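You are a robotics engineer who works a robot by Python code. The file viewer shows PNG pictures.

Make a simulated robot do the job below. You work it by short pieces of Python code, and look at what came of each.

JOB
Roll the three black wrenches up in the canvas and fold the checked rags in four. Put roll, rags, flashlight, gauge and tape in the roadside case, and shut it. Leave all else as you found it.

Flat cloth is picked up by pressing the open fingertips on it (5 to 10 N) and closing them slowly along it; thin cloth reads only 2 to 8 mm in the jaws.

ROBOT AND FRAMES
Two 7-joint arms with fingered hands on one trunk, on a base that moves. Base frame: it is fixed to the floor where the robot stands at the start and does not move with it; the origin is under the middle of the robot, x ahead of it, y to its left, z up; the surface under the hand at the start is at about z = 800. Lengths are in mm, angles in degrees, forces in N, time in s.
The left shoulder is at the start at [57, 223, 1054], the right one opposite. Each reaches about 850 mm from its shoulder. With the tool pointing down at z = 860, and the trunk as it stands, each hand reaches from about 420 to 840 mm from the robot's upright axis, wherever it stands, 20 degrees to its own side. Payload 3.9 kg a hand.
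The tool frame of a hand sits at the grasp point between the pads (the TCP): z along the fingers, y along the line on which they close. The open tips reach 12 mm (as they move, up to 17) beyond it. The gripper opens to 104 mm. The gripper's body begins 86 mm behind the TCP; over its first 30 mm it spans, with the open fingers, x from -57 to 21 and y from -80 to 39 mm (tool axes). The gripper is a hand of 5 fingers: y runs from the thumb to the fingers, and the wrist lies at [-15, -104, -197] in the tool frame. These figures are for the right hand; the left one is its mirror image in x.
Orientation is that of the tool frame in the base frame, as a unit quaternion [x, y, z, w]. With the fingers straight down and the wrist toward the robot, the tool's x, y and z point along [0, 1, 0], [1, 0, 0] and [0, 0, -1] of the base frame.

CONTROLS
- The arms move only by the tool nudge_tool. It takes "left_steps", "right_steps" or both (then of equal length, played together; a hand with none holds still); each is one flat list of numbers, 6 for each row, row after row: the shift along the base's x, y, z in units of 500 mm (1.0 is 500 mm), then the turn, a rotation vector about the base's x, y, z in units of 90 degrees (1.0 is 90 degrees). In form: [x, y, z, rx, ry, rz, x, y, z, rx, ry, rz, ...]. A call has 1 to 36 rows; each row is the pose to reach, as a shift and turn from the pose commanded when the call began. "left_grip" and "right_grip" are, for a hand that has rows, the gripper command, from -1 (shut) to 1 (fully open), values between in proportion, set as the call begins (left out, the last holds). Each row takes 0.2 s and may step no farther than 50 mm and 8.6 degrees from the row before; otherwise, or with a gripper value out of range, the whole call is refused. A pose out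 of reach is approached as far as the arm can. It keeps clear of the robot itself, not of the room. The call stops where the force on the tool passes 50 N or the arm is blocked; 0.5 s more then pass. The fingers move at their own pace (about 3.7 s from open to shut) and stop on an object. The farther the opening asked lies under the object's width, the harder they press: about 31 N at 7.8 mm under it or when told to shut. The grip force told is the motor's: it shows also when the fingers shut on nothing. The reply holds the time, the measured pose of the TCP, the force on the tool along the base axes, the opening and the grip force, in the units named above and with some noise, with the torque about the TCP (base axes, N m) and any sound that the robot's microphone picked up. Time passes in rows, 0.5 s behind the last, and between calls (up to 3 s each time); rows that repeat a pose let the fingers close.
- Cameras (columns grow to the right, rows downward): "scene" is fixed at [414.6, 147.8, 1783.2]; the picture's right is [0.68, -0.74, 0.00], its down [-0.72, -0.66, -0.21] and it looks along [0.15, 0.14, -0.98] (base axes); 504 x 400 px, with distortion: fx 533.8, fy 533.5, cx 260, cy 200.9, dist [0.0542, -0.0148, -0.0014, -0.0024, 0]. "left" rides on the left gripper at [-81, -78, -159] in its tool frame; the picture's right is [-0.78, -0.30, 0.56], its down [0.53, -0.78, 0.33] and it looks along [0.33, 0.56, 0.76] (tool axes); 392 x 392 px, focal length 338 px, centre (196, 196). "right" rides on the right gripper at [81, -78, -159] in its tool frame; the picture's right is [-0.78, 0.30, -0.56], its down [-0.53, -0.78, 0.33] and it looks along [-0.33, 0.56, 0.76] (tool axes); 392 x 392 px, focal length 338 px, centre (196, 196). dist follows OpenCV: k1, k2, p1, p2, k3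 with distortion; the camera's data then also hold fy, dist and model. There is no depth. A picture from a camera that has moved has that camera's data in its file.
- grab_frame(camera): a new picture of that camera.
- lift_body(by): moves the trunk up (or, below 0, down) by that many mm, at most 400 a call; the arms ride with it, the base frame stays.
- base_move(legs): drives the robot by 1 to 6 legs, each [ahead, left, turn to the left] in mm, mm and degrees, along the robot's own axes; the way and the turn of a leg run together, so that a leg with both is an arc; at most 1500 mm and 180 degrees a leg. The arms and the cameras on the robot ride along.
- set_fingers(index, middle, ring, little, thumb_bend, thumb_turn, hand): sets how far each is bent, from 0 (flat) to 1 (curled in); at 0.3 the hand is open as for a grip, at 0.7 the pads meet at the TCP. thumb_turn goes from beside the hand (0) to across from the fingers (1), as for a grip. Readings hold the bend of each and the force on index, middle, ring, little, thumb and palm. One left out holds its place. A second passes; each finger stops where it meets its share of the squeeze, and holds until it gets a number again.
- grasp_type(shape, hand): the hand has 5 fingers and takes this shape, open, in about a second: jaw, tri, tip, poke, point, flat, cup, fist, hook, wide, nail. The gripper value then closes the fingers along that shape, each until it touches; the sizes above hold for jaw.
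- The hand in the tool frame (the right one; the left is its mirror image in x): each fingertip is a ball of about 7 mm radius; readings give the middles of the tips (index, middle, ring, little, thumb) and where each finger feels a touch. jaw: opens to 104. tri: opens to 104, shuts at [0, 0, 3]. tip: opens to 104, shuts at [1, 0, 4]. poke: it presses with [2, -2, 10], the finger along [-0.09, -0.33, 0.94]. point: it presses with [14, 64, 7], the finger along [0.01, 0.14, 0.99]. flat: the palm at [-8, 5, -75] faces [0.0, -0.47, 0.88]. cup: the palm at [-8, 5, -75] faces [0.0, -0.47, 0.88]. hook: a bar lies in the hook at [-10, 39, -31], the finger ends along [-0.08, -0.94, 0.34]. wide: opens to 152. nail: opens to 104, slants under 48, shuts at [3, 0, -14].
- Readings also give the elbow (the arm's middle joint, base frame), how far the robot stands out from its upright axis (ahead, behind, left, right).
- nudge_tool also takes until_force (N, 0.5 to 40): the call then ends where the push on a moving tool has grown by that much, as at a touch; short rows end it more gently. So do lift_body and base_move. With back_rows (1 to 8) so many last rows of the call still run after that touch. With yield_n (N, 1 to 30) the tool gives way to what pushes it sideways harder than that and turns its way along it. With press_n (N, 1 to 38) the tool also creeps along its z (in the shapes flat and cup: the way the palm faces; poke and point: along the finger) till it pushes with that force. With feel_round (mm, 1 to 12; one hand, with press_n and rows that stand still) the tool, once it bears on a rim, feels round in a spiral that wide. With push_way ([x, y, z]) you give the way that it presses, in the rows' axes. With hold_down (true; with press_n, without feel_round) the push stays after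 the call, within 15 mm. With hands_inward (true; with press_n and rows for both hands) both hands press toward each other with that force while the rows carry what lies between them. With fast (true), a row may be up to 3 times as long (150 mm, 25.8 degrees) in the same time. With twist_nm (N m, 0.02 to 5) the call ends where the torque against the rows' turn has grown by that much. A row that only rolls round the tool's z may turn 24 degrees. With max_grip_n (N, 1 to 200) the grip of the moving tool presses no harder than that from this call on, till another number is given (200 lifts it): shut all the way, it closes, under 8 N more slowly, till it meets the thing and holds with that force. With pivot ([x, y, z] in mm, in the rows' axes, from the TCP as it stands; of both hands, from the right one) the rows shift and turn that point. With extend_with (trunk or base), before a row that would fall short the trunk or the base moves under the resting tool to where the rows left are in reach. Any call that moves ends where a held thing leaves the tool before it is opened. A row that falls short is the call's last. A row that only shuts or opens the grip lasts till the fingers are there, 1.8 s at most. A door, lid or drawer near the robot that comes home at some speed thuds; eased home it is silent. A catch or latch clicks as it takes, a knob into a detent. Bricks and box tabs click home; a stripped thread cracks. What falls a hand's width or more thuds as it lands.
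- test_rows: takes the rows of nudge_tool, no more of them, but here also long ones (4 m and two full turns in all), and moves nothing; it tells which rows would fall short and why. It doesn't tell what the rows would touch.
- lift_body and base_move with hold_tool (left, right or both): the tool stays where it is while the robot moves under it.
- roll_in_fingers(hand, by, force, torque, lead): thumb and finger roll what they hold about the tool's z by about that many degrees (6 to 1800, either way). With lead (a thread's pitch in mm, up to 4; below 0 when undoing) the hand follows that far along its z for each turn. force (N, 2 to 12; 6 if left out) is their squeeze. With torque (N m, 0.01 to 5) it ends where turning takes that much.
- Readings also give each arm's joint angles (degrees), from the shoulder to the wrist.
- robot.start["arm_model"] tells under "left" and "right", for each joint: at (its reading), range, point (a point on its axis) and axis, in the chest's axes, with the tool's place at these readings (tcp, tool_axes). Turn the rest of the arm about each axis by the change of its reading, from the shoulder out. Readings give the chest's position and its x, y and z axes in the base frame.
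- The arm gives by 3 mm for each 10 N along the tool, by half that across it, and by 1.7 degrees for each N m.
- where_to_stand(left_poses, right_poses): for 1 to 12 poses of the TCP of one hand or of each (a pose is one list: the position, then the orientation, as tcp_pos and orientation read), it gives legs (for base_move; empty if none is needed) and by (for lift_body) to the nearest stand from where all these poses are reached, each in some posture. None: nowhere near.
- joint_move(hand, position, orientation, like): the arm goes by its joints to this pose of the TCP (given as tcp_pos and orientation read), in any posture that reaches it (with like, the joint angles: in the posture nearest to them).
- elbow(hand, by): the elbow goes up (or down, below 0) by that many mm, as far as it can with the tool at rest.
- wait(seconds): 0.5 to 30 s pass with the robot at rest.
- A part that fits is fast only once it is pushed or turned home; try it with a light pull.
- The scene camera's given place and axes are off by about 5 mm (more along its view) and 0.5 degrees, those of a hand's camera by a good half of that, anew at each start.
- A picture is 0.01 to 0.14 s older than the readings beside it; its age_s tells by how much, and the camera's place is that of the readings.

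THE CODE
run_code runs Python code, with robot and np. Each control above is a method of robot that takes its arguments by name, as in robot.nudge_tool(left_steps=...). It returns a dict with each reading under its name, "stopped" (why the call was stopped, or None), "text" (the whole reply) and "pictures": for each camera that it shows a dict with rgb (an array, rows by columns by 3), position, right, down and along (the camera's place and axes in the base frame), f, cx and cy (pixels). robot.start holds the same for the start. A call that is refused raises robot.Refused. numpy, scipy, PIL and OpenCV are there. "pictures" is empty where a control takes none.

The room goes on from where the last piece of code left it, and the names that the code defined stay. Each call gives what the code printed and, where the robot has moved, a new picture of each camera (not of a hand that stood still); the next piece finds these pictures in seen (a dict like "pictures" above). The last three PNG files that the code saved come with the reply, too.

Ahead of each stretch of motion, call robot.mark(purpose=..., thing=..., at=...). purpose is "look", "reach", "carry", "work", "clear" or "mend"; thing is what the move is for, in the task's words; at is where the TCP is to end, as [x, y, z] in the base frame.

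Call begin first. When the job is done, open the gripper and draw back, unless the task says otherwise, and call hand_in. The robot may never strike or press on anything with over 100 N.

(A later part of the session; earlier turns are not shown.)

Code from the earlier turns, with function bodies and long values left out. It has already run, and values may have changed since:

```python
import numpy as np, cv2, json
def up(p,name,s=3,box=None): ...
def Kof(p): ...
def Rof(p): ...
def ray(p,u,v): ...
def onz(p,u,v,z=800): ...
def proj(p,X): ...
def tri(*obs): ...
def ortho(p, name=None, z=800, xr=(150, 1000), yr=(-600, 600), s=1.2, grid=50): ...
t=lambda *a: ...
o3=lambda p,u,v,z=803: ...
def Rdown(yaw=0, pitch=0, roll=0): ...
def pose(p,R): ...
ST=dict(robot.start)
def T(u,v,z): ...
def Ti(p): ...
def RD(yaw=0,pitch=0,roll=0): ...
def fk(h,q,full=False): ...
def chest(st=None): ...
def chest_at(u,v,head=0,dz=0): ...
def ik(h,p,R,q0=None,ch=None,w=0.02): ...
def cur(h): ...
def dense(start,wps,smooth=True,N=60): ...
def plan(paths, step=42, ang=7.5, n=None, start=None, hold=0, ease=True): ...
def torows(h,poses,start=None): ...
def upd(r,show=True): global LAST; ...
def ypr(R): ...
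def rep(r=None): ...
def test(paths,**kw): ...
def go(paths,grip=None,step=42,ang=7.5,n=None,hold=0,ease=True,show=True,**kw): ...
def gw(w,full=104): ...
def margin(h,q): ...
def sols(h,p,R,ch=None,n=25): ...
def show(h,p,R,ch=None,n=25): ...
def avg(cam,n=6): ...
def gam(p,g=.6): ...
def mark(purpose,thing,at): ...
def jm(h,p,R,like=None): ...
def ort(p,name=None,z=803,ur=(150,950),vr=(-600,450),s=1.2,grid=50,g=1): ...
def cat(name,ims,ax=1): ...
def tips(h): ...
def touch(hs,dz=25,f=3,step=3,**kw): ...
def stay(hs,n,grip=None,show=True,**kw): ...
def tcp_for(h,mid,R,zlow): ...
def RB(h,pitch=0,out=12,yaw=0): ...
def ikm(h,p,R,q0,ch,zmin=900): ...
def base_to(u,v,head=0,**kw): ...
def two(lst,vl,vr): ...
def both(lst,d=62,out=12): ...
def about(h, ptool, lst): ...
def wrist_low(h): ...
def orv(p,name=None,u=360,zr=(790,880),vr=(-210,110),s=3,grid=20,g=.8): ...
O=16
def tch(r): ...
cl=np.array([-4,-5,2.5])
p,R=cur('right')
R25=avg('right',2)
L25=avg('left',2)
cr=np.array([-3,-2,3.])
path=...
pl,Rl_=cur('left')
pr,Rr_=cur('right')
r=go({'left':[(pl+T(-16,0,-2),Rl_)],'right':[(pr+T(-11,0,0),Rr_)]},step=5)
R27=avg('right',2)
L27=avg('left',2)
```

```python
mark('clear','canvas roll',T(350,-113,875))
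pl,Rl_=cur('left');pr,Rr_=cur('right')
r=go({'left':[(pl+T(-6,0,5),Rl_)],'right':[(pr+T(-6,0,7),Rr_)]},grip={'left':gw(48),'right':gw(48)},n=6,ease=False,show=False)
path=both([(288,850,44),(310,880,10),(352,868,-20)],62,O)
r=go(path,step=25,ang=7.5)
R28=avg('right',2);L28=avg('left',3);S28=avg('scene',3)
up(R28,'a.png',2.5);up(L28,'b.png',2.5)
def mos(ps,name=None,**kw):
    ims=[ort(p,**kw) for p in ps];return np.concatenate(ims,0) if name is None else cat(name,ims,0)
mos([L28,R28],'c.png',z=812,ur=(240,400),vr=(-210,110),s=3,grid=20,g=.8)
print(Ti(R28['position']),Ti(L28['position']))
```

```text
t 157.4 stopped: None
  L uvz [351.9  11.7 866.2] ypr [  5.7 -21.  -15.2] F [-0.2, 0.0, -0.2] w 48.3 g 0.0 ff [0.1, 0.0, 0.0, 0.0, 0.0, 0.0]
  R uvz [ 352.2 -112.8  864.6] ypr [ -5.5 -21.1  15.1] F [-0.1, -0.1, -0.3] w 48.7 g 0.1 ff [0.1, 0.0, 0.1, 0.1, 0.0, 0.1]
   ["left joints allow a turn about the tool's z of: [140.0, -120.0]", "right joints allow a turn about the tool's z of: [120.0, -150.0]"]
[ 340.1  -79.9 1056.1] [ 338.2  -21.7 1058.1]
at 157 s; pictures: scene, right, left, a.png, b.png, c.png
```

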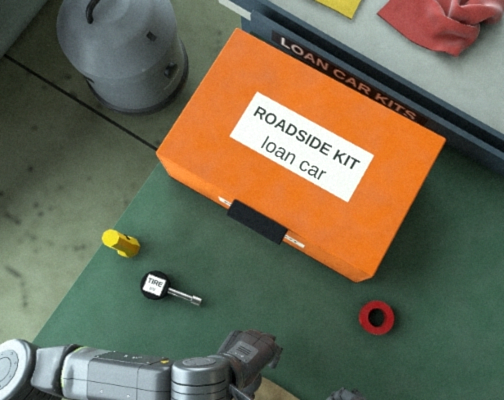

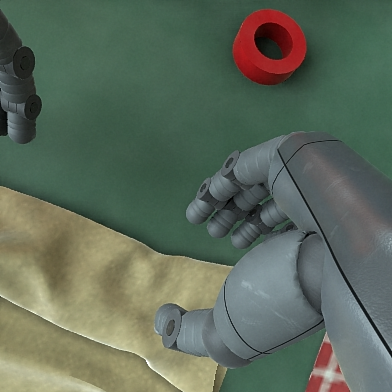

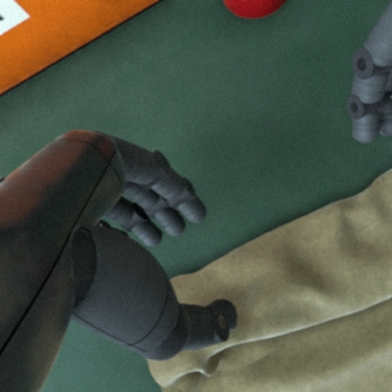

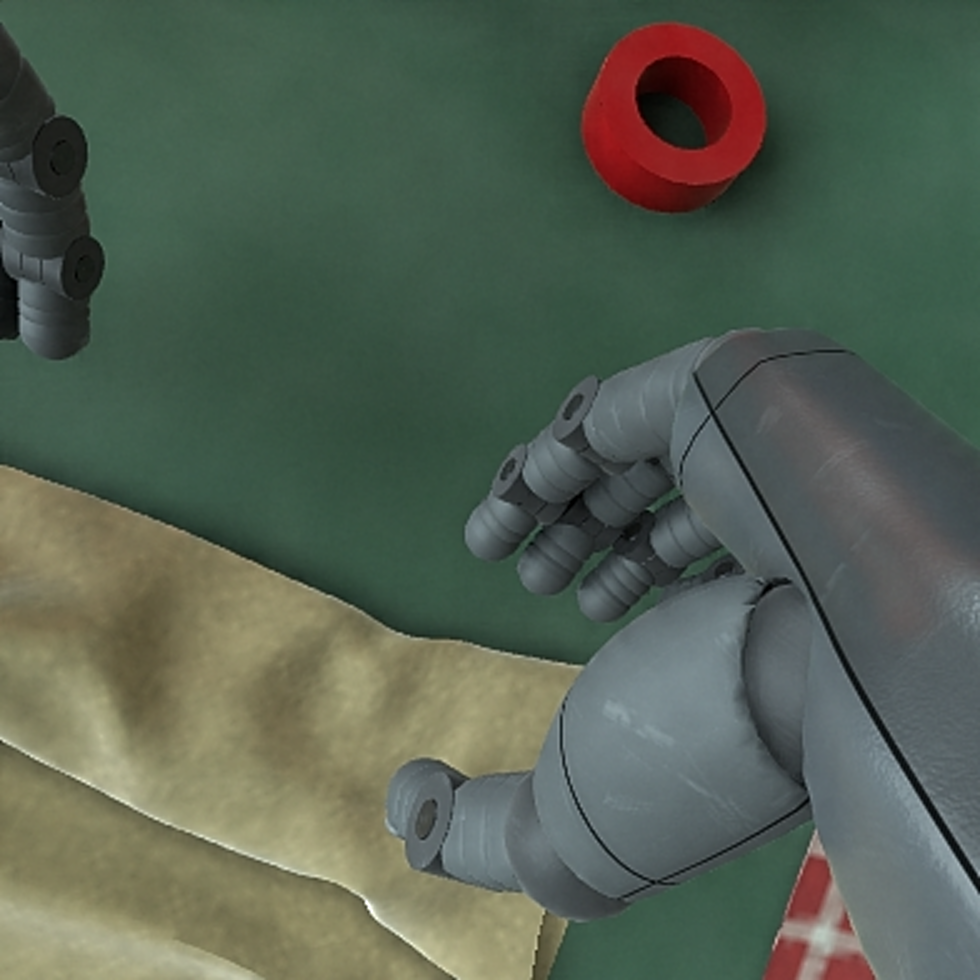

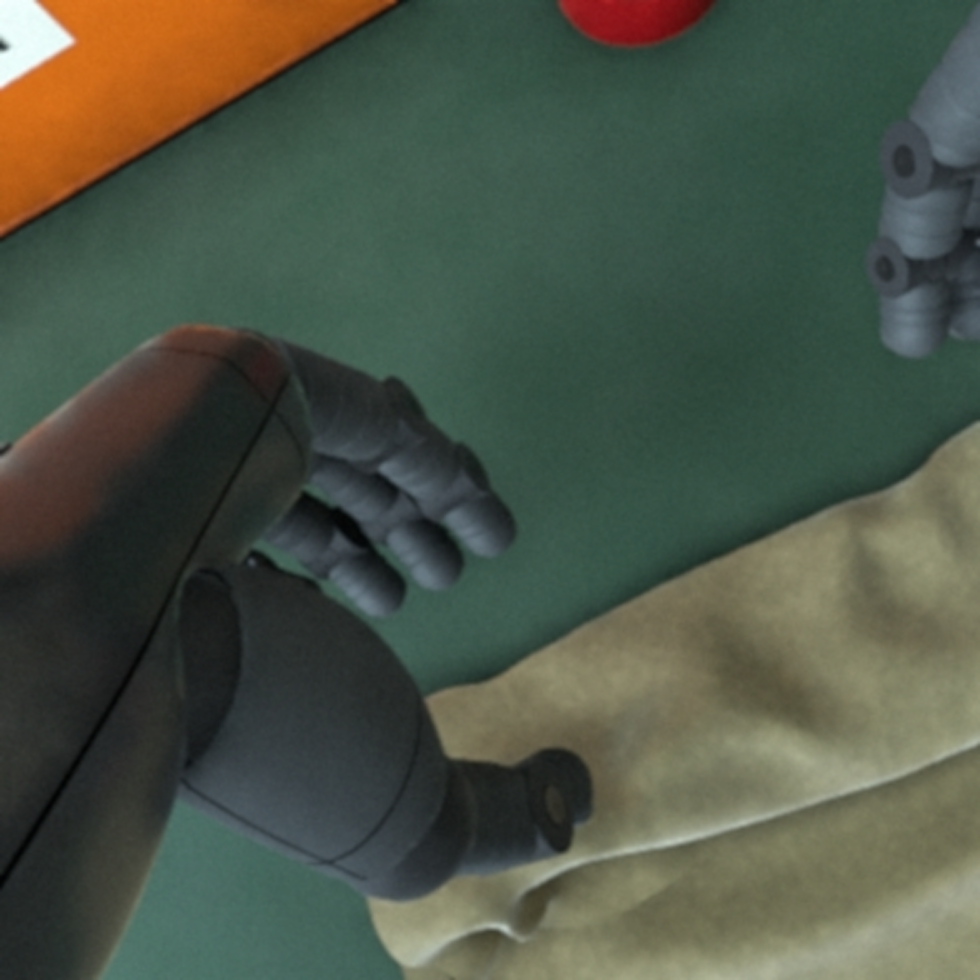

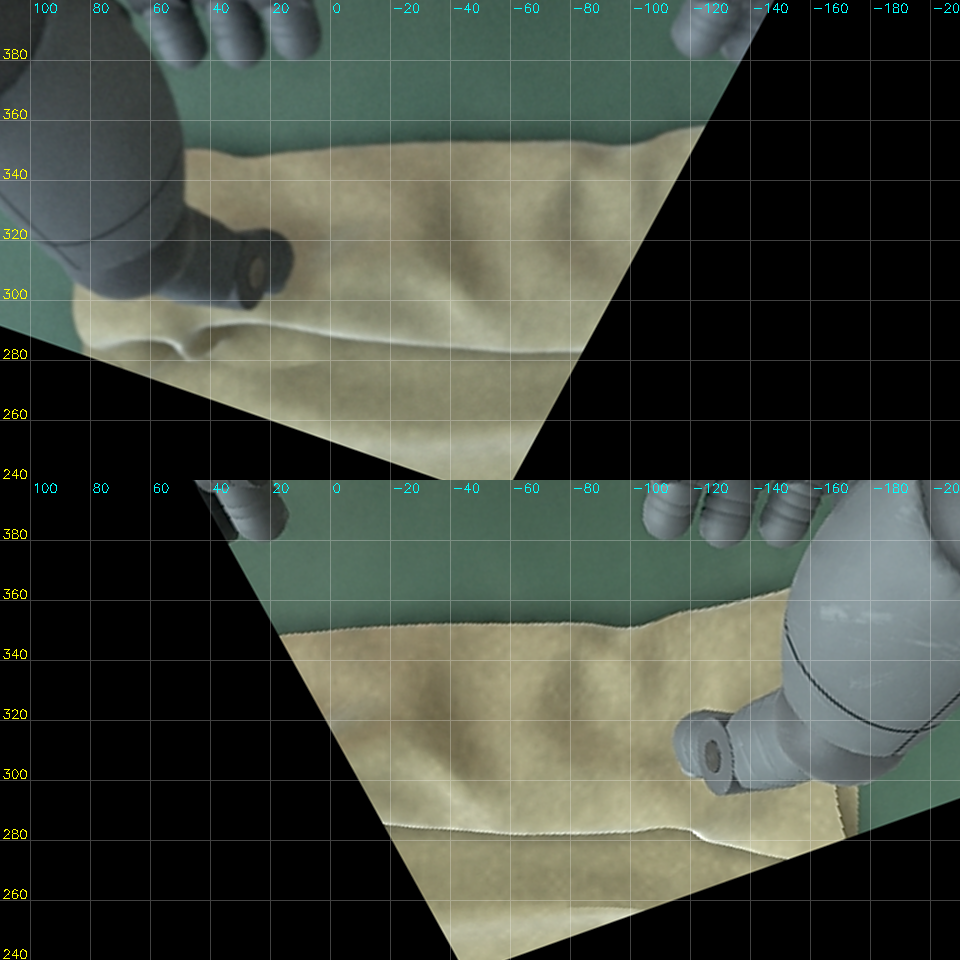

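```python
def lr(lst,O=16,vl=12,vr=-112):
    return {'left':[(T(ul,vl,z),RB('left',pt,O)) for ul,ur,z,pt in lst],'right':[(T(ur,vr,z),RB('right',pt,O)) for ul,ur,z,pt in lst]}
mark('reach','canvas roll',T(345,-112,827))
r=go(lr([(340,348,845,-22),(338,347,827,-22)]),step=10)
for h in('left','right'): print(tips(h)[[0,1,2,4]])
if not r['stopped'] and max(r['left_ft_force'][2],r['right_ft_force'][2])<5:
    mark('work','canvas: roll up the wrenches',T(400,-112,822))
    r=go(lr([(331,336,818.5,-12)]),grip={'left':-1,'right':-1},n=7,ease=False,hold=5);tch(r)
    for h in('left','right'): print(tips(h)[[0,1,2,4]])
up(avg('right',2),'a.png',2.5);up(avg('left',2),'b.png',2.5)
```

```text
t 159.7 stopped: None
  L uvz [336.9  11.2 826.8] ypr [  5.9 -22.6 -14.6] F [0.0, 0.1, 0.1] w 48.3 g 0.1 ff [0.0, 0.1, 0.2, 0.0, 0.1, 0.1]
  R uvz [ 346.9 -112.1  827.2] ypr [ -6.2 -22.7  14.6] F [-0.1, 0.0, -0.2] w 48.7 g 0.1 ff [0.0, 0.0, 0.0, 0.1, 0.0, 0.1]
   ["left joints allow a turn about the tool's z of: [150.0, -130.0]", "right joints allow a turn about the tool's z of: [130.0, -150.0]"]
[[364.9   3.9 813.3]
 [363.6  20.3 809.5]
 [363.5  37.1 809.2]
 [306.   10.7 835.9]]
[[ 374.5 -105.5  814. ]
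 [ 373.7 -121.5  810.1]
 [ 373.9 -138.9  807.6]
 [ 316.9 -110.6  836.3]]
t 162.6 stopped: None
  L uvz [331.9  10.3 829.4] ypr [  3.1 -12.6 -16.2] F [-0.8, -2.9, 20.7] w 0.0 g 30.7 ff [0.0, 2.1, 4.4, 0.0, 35.3, 0.1]
  R uvz [ 336.  -112.   819.1] ypr [ -3.2 -12.1  16. ] F [2.5, 1.1, 0.4] w 0.0 g 31.5 ff [0.0, 0.0, 0.0, 0.1, 0.1, 0.1]
   ["left joints allow a turn about the tool's z of: [210.0, -120.0]", "right joints allow a turn about the tool's z of: [120.0, -210.0]"]
['left_touch: [-, [13.8, -10.1, 7.0], [31.2, 19.3, 7.6], -, [1.7, -11.3, 7.1]]']
[[326.3   5.  831. ]
 [324.2  19.  827.5]
 [349.4  36.  816.3]
 [319.    8.4 829.5]]
[[ 335.5 -103.7  818.4]
 [ 336.5 -122.6  811.7]
 [ 340.8 -138.2  811.9]
 [ 342.5 -114.7  820.1]]
at 164 s; pictures: scene, right, left, a.png, b.png
```

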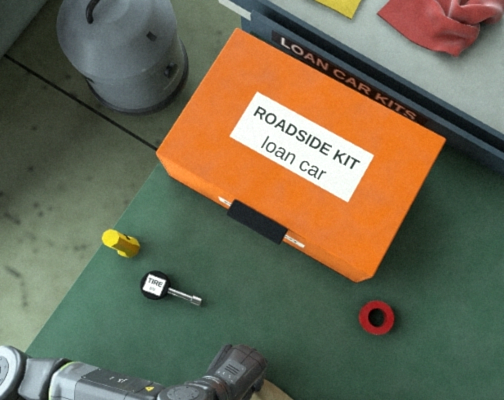

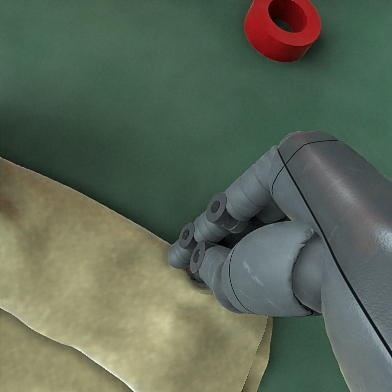

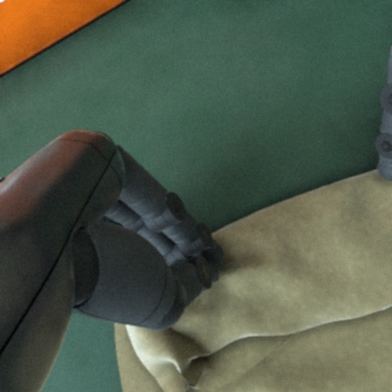

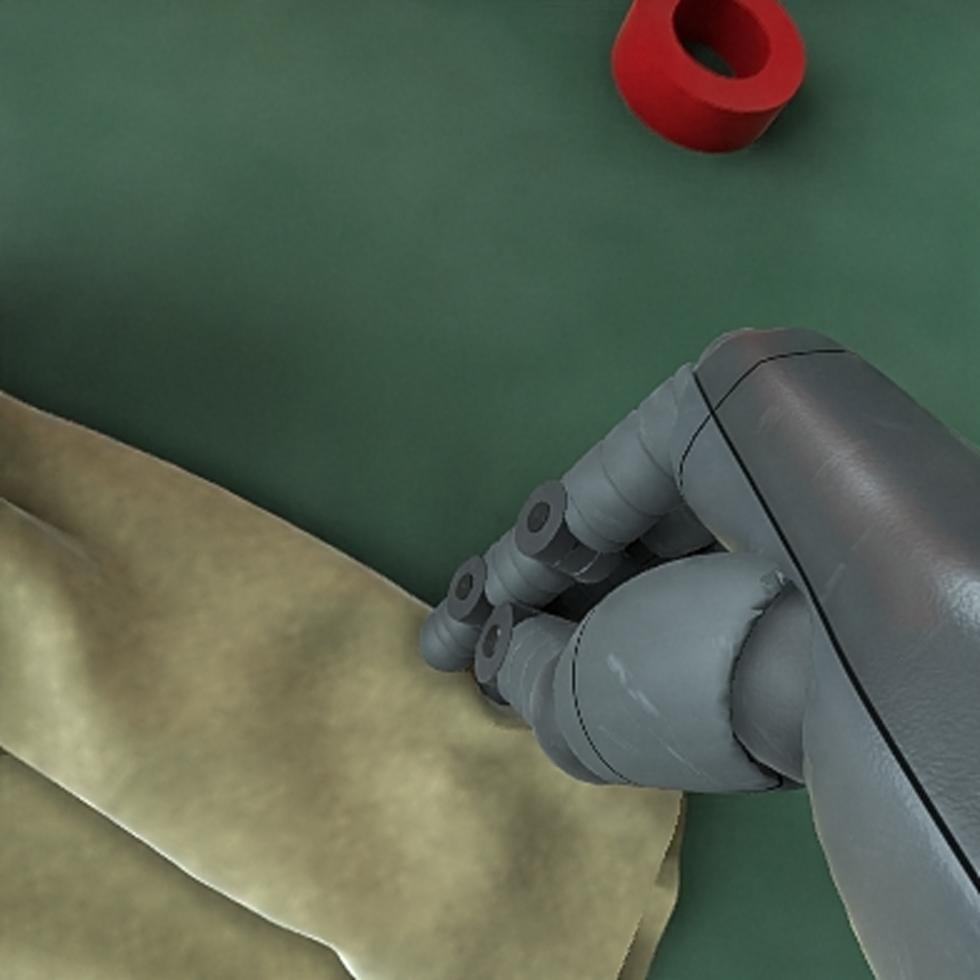

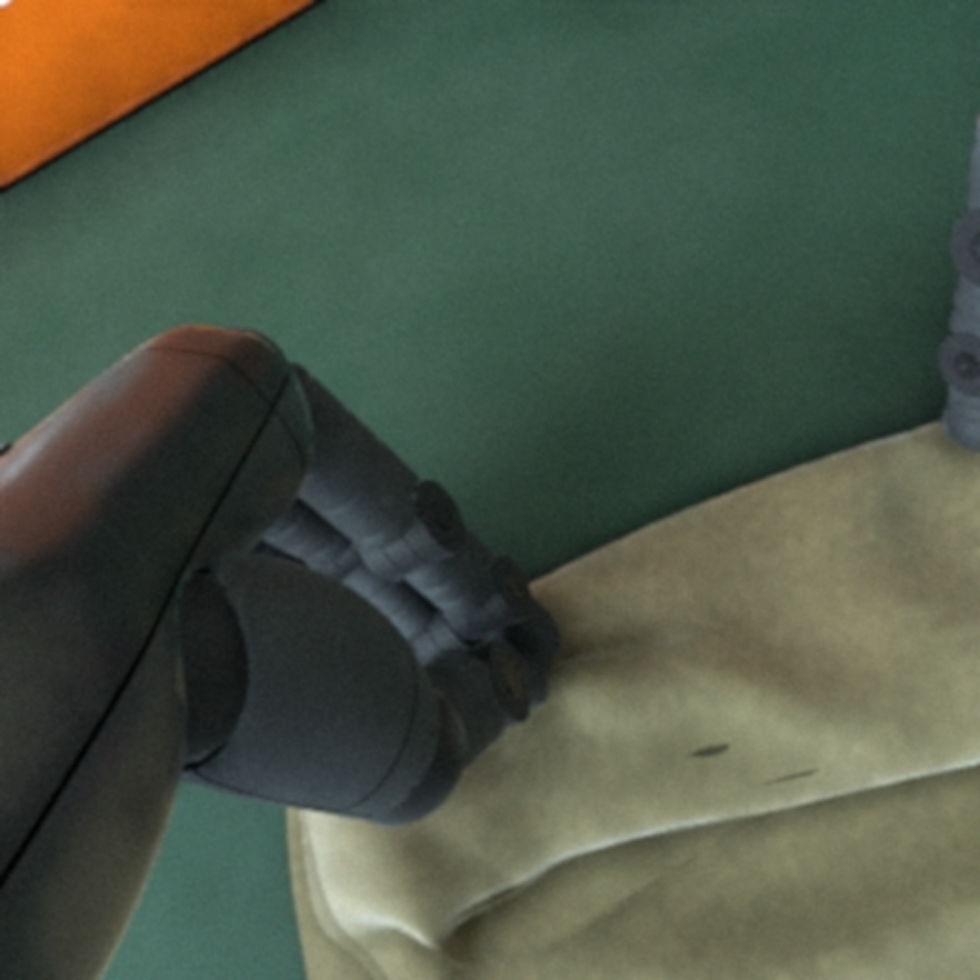

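```python
mark('mend','canvas roll: grip anew',T(325,-112,865))
r=go(lr([(331,336,824,-12)]),grip={'left':gw(40),'right':gw(40)},n=3,ease=False,hold=3,show=False)
r=go(lr([(322,322,868,-10)]),grip={'left':gw(72),'right':gw(72)},step=10)
R29=avg('right',4);L29=avg('left',6)
def sweep(ps,ur,vr,zs,s=1.5,win=13):
    sc=[]
    for z in zs:
        g=[]
        for p in ps:
            im=ort(p,z=z,ur=ur,vr=vr,s=s,grid=0).astype(np.float32).mean(2)
            im=cv2.GaussianBlur(im,(0,0),1.2)-cv2.GaussianBlur(im,(0,0),6);g.append(im)
        b=lambda x: cv2.GaussianBlur(x,(0,0),win/2.)
        sc.append(b(g[0]*g[1])/np.sqrt(b(g[0]**2)*b(g[1]**2)+1e-3))
    sc=np.array(sc);return np.array(zs)[sc.argmax(0)],sc.max(0)
ur,vr=(240,390),(-190,90)
Z,Cf=sweep([L29,R29],ur,vr,np.arange(796,840,1.))
col=cv2.applyColorMap(np.clip((Z-798)*7,0,255).astype(np.uint8),cv2.COLORMAP_JET)[...,::-1].copy();col[Cf<.35]=0
col=cv2.resize(col,None,fx=2,fy=2,interpolation=cv2.INTER_NEAREST)
cat('c.png',[ort(L29,z=812,ur=ur,vr=vr,s=3,grid=20),ort(R29,z=812,ur=ur,vr=vr,s=3,grid=20),col],0)
for v in (-10,-30,-50,-70,-90):
    j=int((vr[1]-v)*1.5);print(v,[int(Z[int((ur[1]-u)*1.5),j]-800) if Cf[int((ur[1]-u)*1.5),j]>.35 else None for u in range(255,365,6)])
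print(list(range(255,365,6)))
up(R29,'a.png',2.5);up(L29,'b.png',2.5)
```

```text
t 169.2 stopped: None
  L uvz [322.3  12.2 855.9] ypr [  3.4 -11.9 -15.9] F [-0.7, 0.0, -0.5] w 71.8 g 0.0 ff [0.0, 0.1, 0.0, 0.0, 0.0, 0.1]
  R uvz [ 322.2 -111.7  867.2] ypr [ -2.8 -10.4  15.7] F [-0.1, -0.1, -0.3] w 69.9 g 0.0 ff [0.0, 0.0, 0.1, 0.1, 0.0, 0.1]
   ["left joints allow a turn about the tool's z of: [220.0, -140.0]", "right joints allow a turn about the tool's z of: [140.0, -220.0]"]
-10 [None, None, None, 14, 14, 6, 5, 18, 17, 12, 14, 18, 19, 17, 15, 15, 16, 16, 16]
-30 [-4, -4, -4, 1, 14, 15, 15, 15, 17, 16, 16, 16, 16, 15, 15, 16, 15, 16, 16]
-50 [25, 30, 10, 16, 18, 19, 15, 13, 10, 11, 12, 12, 12, 13, 14, 18, 19, 18, 13]
-70 [None, 7, 13, 14, 14, 13, 13, 13, 13, 12, 10, 10, 11, 12, 22, 23, 24, 19, 6]
-90 [None, None, None, None, None, 34, None, 14, 5, 39, 9, 10, 11, 14, 14, 16, 17, 12, 4]
[255, 261, 267, 273, 279, 285, 291, 297, 303, 309, 315, 321, 327, 333, 339, 345, 351, 357, 363]
at 169 s; pictures: scene, right, left, c.png, a.png, b.png
```

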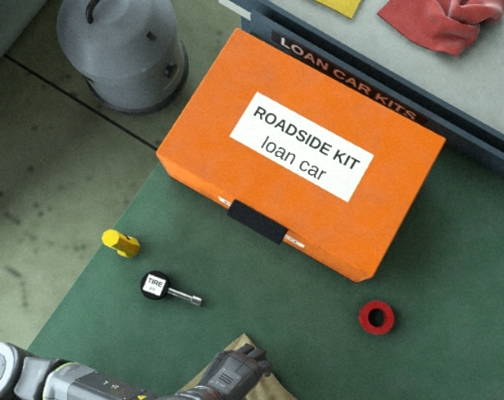

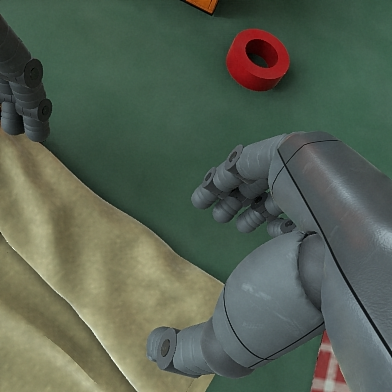

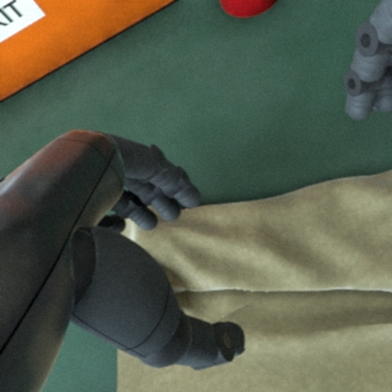

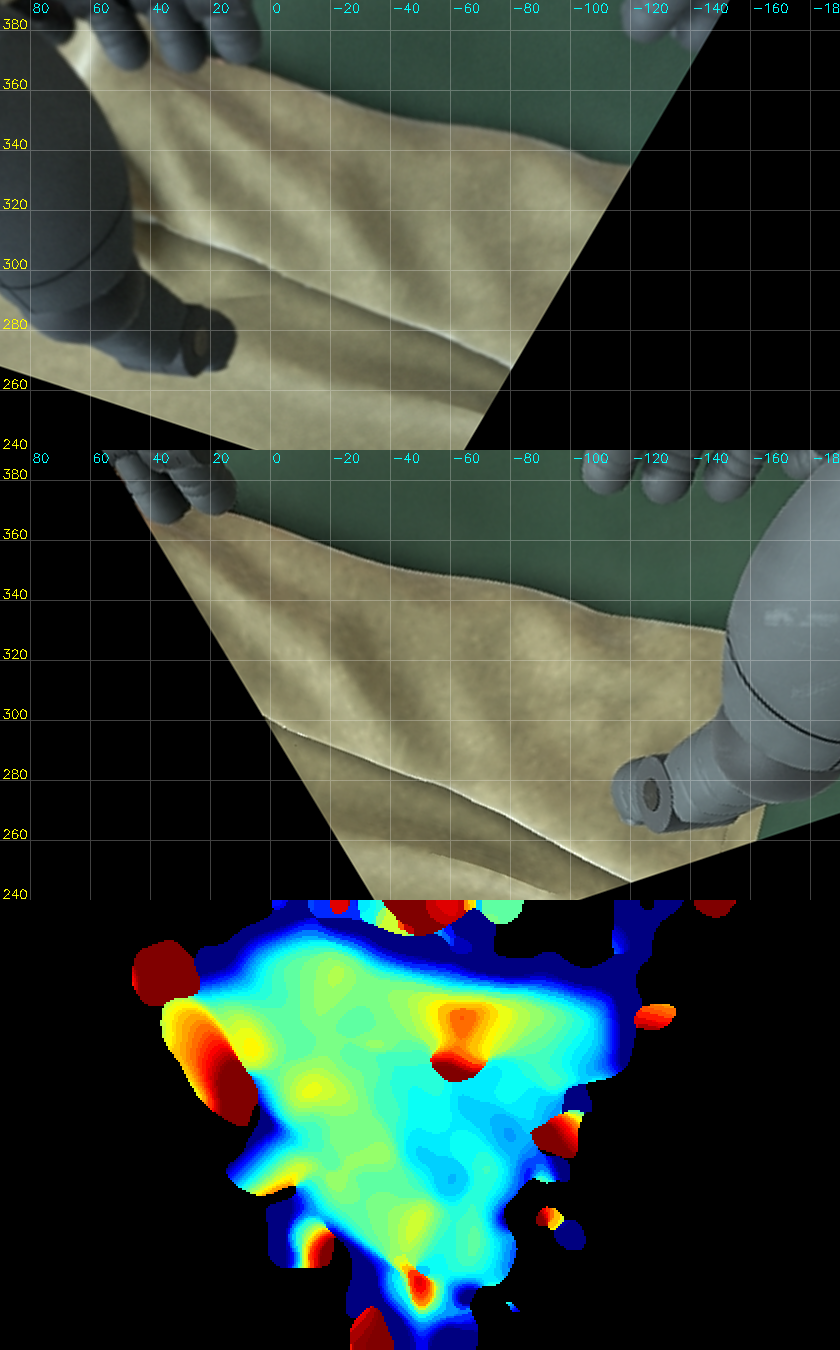

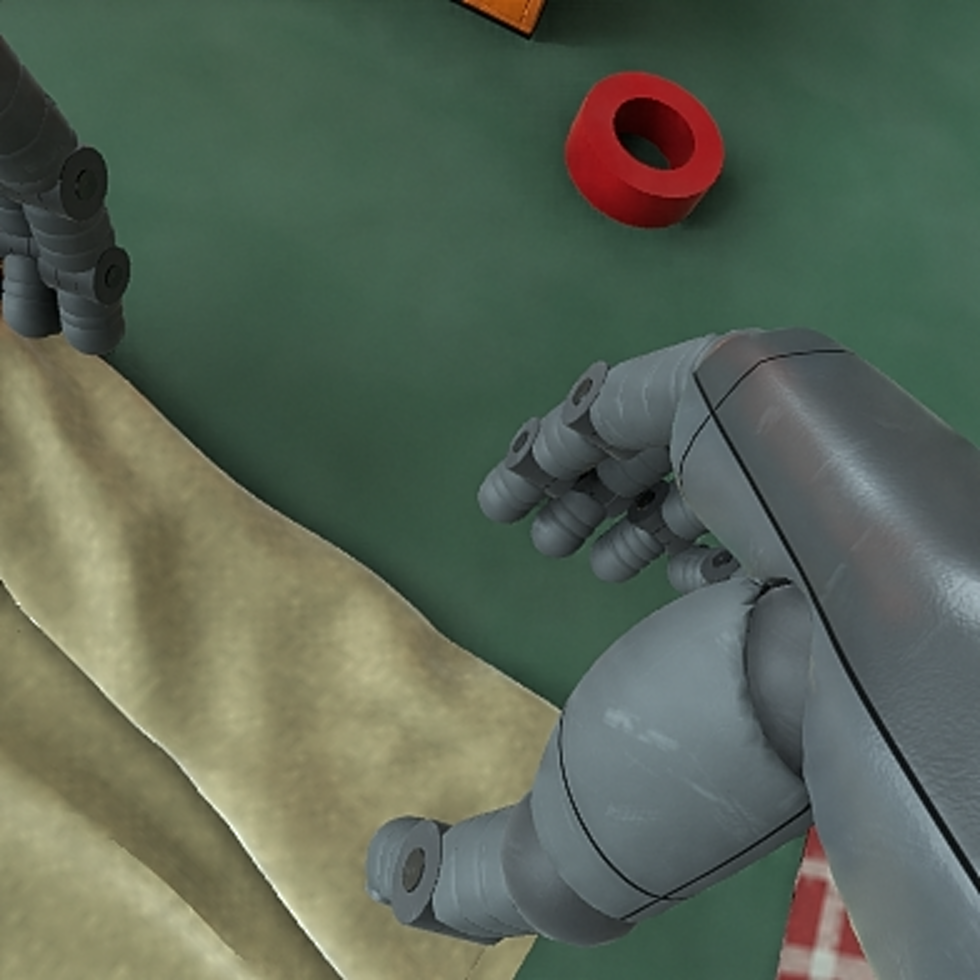

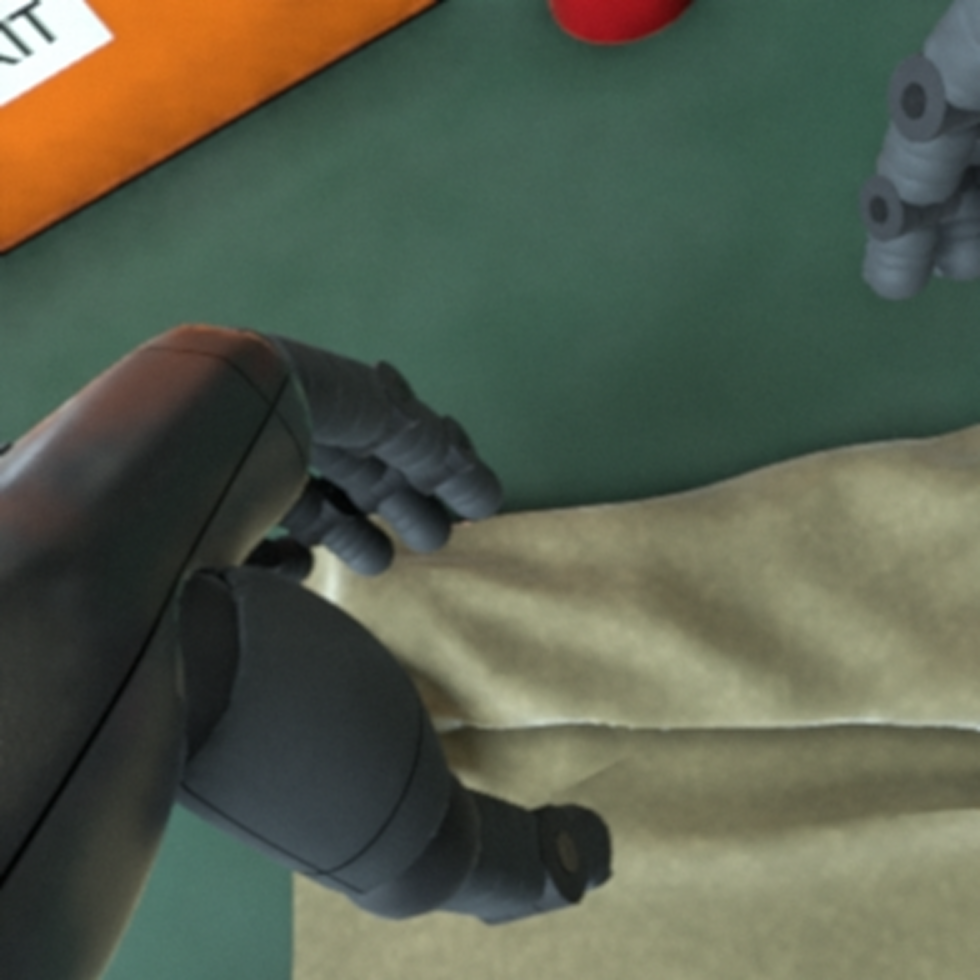

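```python
CMD={h:cur(h) for h in('left','right')}
def go(paths,grip=None,step=42,ang=7.5,n=None,hold=0,ease=True,show=True,**kw):
    global CMD
    for h in paths:
        if CMD.get(h) is None or np.linalg.norm(ST[h+'_ft_force'])<6.5: CMD[h]=cur(h)
    pl=plan(paths,step,ang,n,hold=hold,ease=ease,start=CMD);m=len(list(pl.values())[0])
    for i in range(0,m,36):
        a={h+'_steps':torows(h,pl[h][i:i+36],CMD[h]) for h in pl}
        if grip and i==0:
            for h,g in grip.items(): a[h+'_grip']=float(g)
        r=upd(robot.nudge_tool(**a,**kw),show)
        for h in pl: CMD[h]=cur(h) if (r['stopped'] or 'press_n' in kw or 'yield_n' in kw or 'out of reach' in r['text']) else pl[h][i:i+36][-1]
        if r['stopped']: break
    return r
def stay(hs,n,grip=None,show=True,**kw):
    hs=[hs] if isinstance(hs,str) else hs
    a={h+'_steps':[0.]*(6*n) for h in hs}
    if grip is not None:
        for h in hs: a[h+'_grip']=float(grip[h] if isinstance(grip,dict) else grip)
    r=upd(robot.nudge_tool(**a,**kw),show)
    if r['stopped'] or 'press_n' in kw:
        for h in hs: CMD[h]=cur(h)
    return r
mark('look','canvas with wrenches',T(290,-160,915))
r=go({'left':[(T(315,30,890),RD(-15,-8,-12)),(T(300,90,915),RD(-75,0,-5))],'right':[(T(315,-130,895),RD(15,-8,12)),(T(280,-190,915),RD(70,0,5))]},grip={'left':gw(36),'right':gw(36)},step=30)
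R30=avg('right',3);L30=avg('left',4);S30=avg('scene',3)
up(R30,'a.png',2.5);up(L30,'b.png',2.5)
cat('c.png',[ort(p,z=808,ur=(130,420),vr=(-210,130),s=2.2,grid=20,g=.8) for p in (L30,R30)],1)
```

```text
t 172.1 stopped: None
  L uvz [299.7  89.9 914.7] ypr [-75.    0.2  -5.4] F [-0.5, -0.2, -0.3] w 35.5 g 0.0 ff [0.1, 0.0, 0.1, 0.1, 0.0, 0.0]
  R uvz [ 280.  -190.7  915.3] ypr [69.7  0.1  5. ] F [-0.1, -0.1, 0.0] w 35.7 g 0.1 ff [0.1, 0.0, 0.0, 0.0, 0.0, 0.1]
   ["left joints allow a turn about the tool's z of: [150.0, -210.0]", "right joints allow a turn about the tool's z of: [200.0, -160.0]"]
at 172 s; pictures: scene, right, left, a.png, b.png, c.png
```

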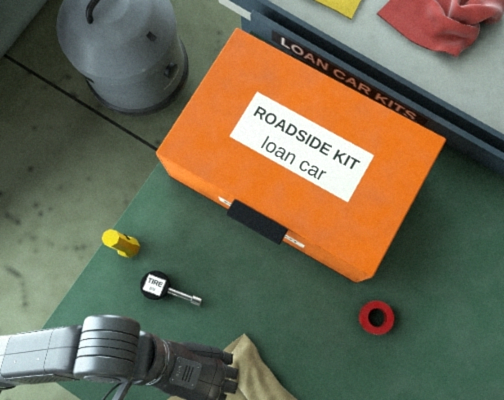

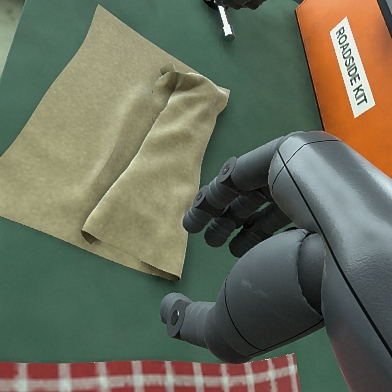

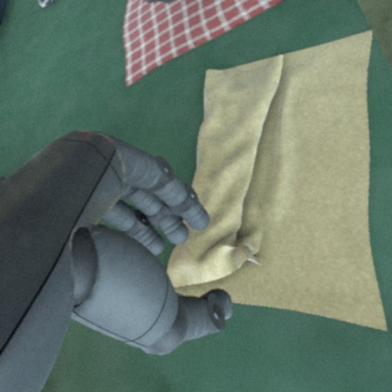

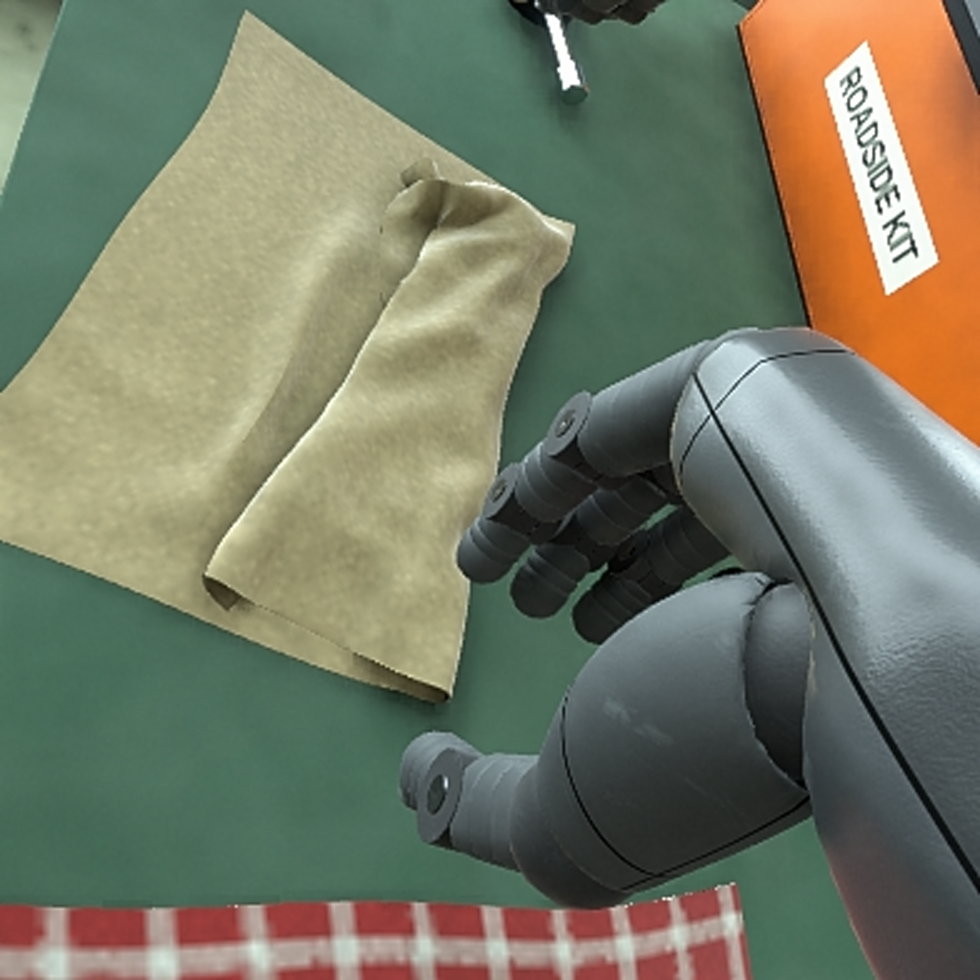

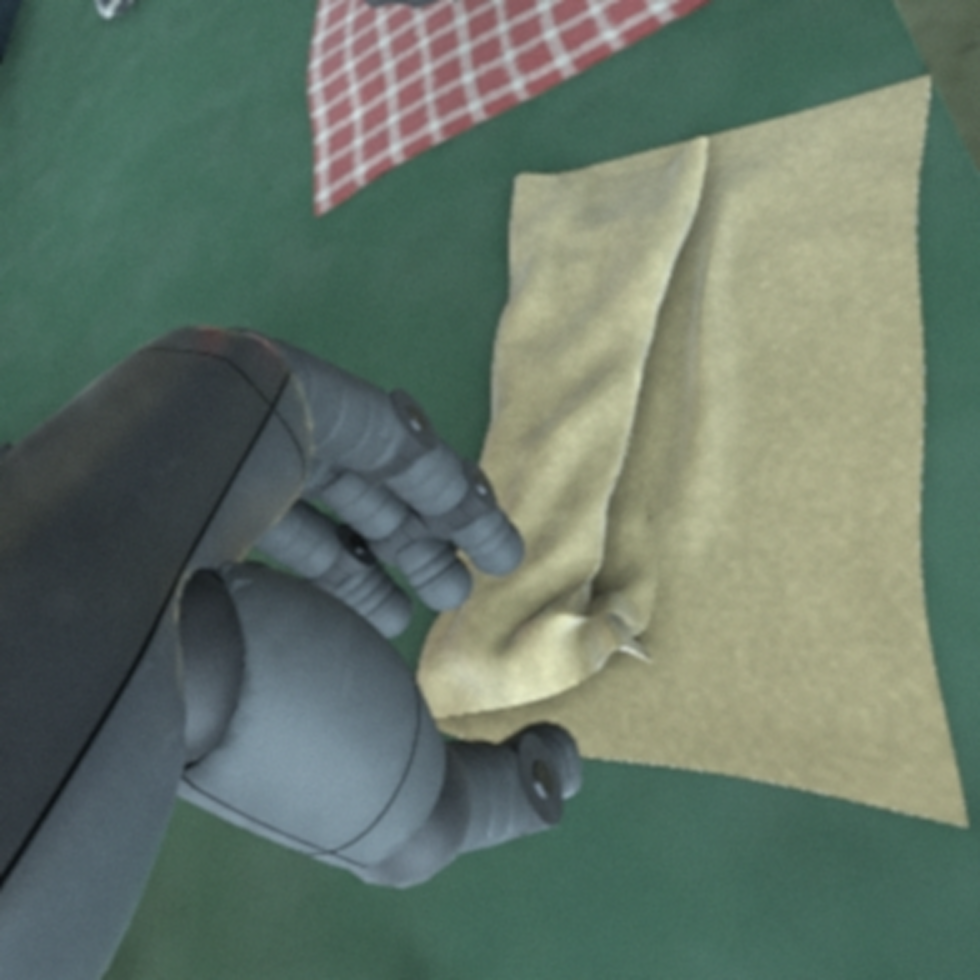

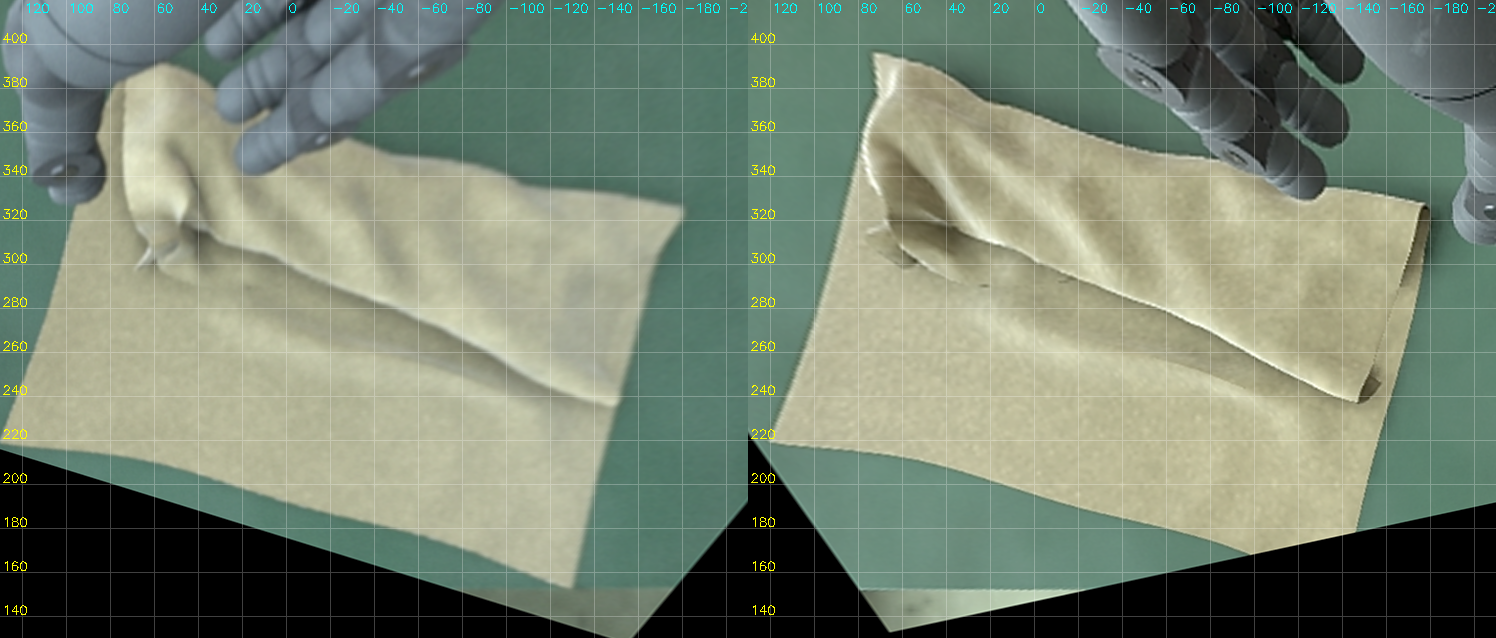

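```python
def t25(*a):
    X,e=tri(*[(p,u/2.5-.3,v/2.5-.3) for p,u,v in a]);return Ti(X).round(1),e
print('nose R',t25((R30,205,575),(L30,705,137)))
print('crook R',t25((R30,452,695),(L30,517,175)))
print('junction',t25((R30,437,225),(L30,590,612)))
print('tail L',t25((R30,247,11),(L30,968,827)))
up(gam(R30,.8),'a.png',9,(140,45,245,135));up(gam(L30,.8),'b.png',9,(160,215,275,305))
Z,Cf=sweep([L30,R30],(200,400),(-180,110),np.arange(798,845,1.),win=11)
col=cv2.applyColorMap(np.clip((Z-798)*6,0,255).astype(np.uint8),cv2.COLORMAP_JET)[...,::-1].copy();col[Cf<.3]=0
cat('c.png',[ort(R30,z=812,ur=(200,400),vr=(-180,110),s=3,grid=20),cv2.resize(col,None,fx=2,fy=2,interpolation=cv2.INTER_NEAREST)],0)
print(list(range(235,385,8)))
for v in (60,45,20,0,-30,-60,-90,-120,-135):
    j=int((110-v)*1.5);print(v,[int(Z[int((400-u)*1.5),j]-800) if Cf[int((400-u)*1.5),j]>.3 else None for u in range(235,385,8)])
```

```text
nose R (array([ 236.5, -147.8,  810. ]), [0.5, 0.5])
crook R (array([ 324.8, -177.9,  810.9]), [1.5, 1.5])
junction (array([319.6,  44. , 801.2]), [0.6, 0.6])
tail L (array([219.7, 129.7, 800.5]), [1.0, 1.0])
[235, 243, 251, 259, 267, 275, 283, 291, 299, 307, 315, 323, 331, 339, 347, 355, 363, 371, 379]
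60 [0, 1, 0, 0, 1, 1, 1, 0, 33, 36, 30, 42, 41, 20, 19, -2, 17, 15, 13]
45 [1, 0, 1, 1, 0, 1, 1, 1, 3, 8, 4, 24, -2, 16, 18, -1, -1, 11, 42]
20 [1, 1, 1, 1, 2, 4, 42, 42, 2, 0, 0, 15, 15, 17, -2, -2, 43, None, None]
0 [0, 0, 0, 3, 5, 6, 1, 2, 6, 6, 11, 12, 14, 15, 24, 7, 5, None, None]
-30 [0, 1, 3, -2, -2, 1, 2, 3, 14, 15, 17, 16, 13, 13, 7, 6, 8, 21, 21]
-60 [29, 4, 2, 2, 1, 2, 2, 10, 10, 11, 12, 39, 13, 8, 0, 13, -2, 41, None]
-90 [2, 6, 4, 4, 4, 5, 13, 10, 9, 9, 10, 14, 8, 7, 5, 42, 43, 36, 33]
-120 [3, 1, 2, 3, 12, 26, 10, 10, 9, 10, 5, 7, None, None, 43, 21, 10, None, 43]
-135 [3, 4, 6, 5, 8, 34, 33, 14, 9, 10, 12, 11, 1, 11, -2, 37, 38, 43, 22]
at 172 s; pictures: a.png, b.png, c.png
```

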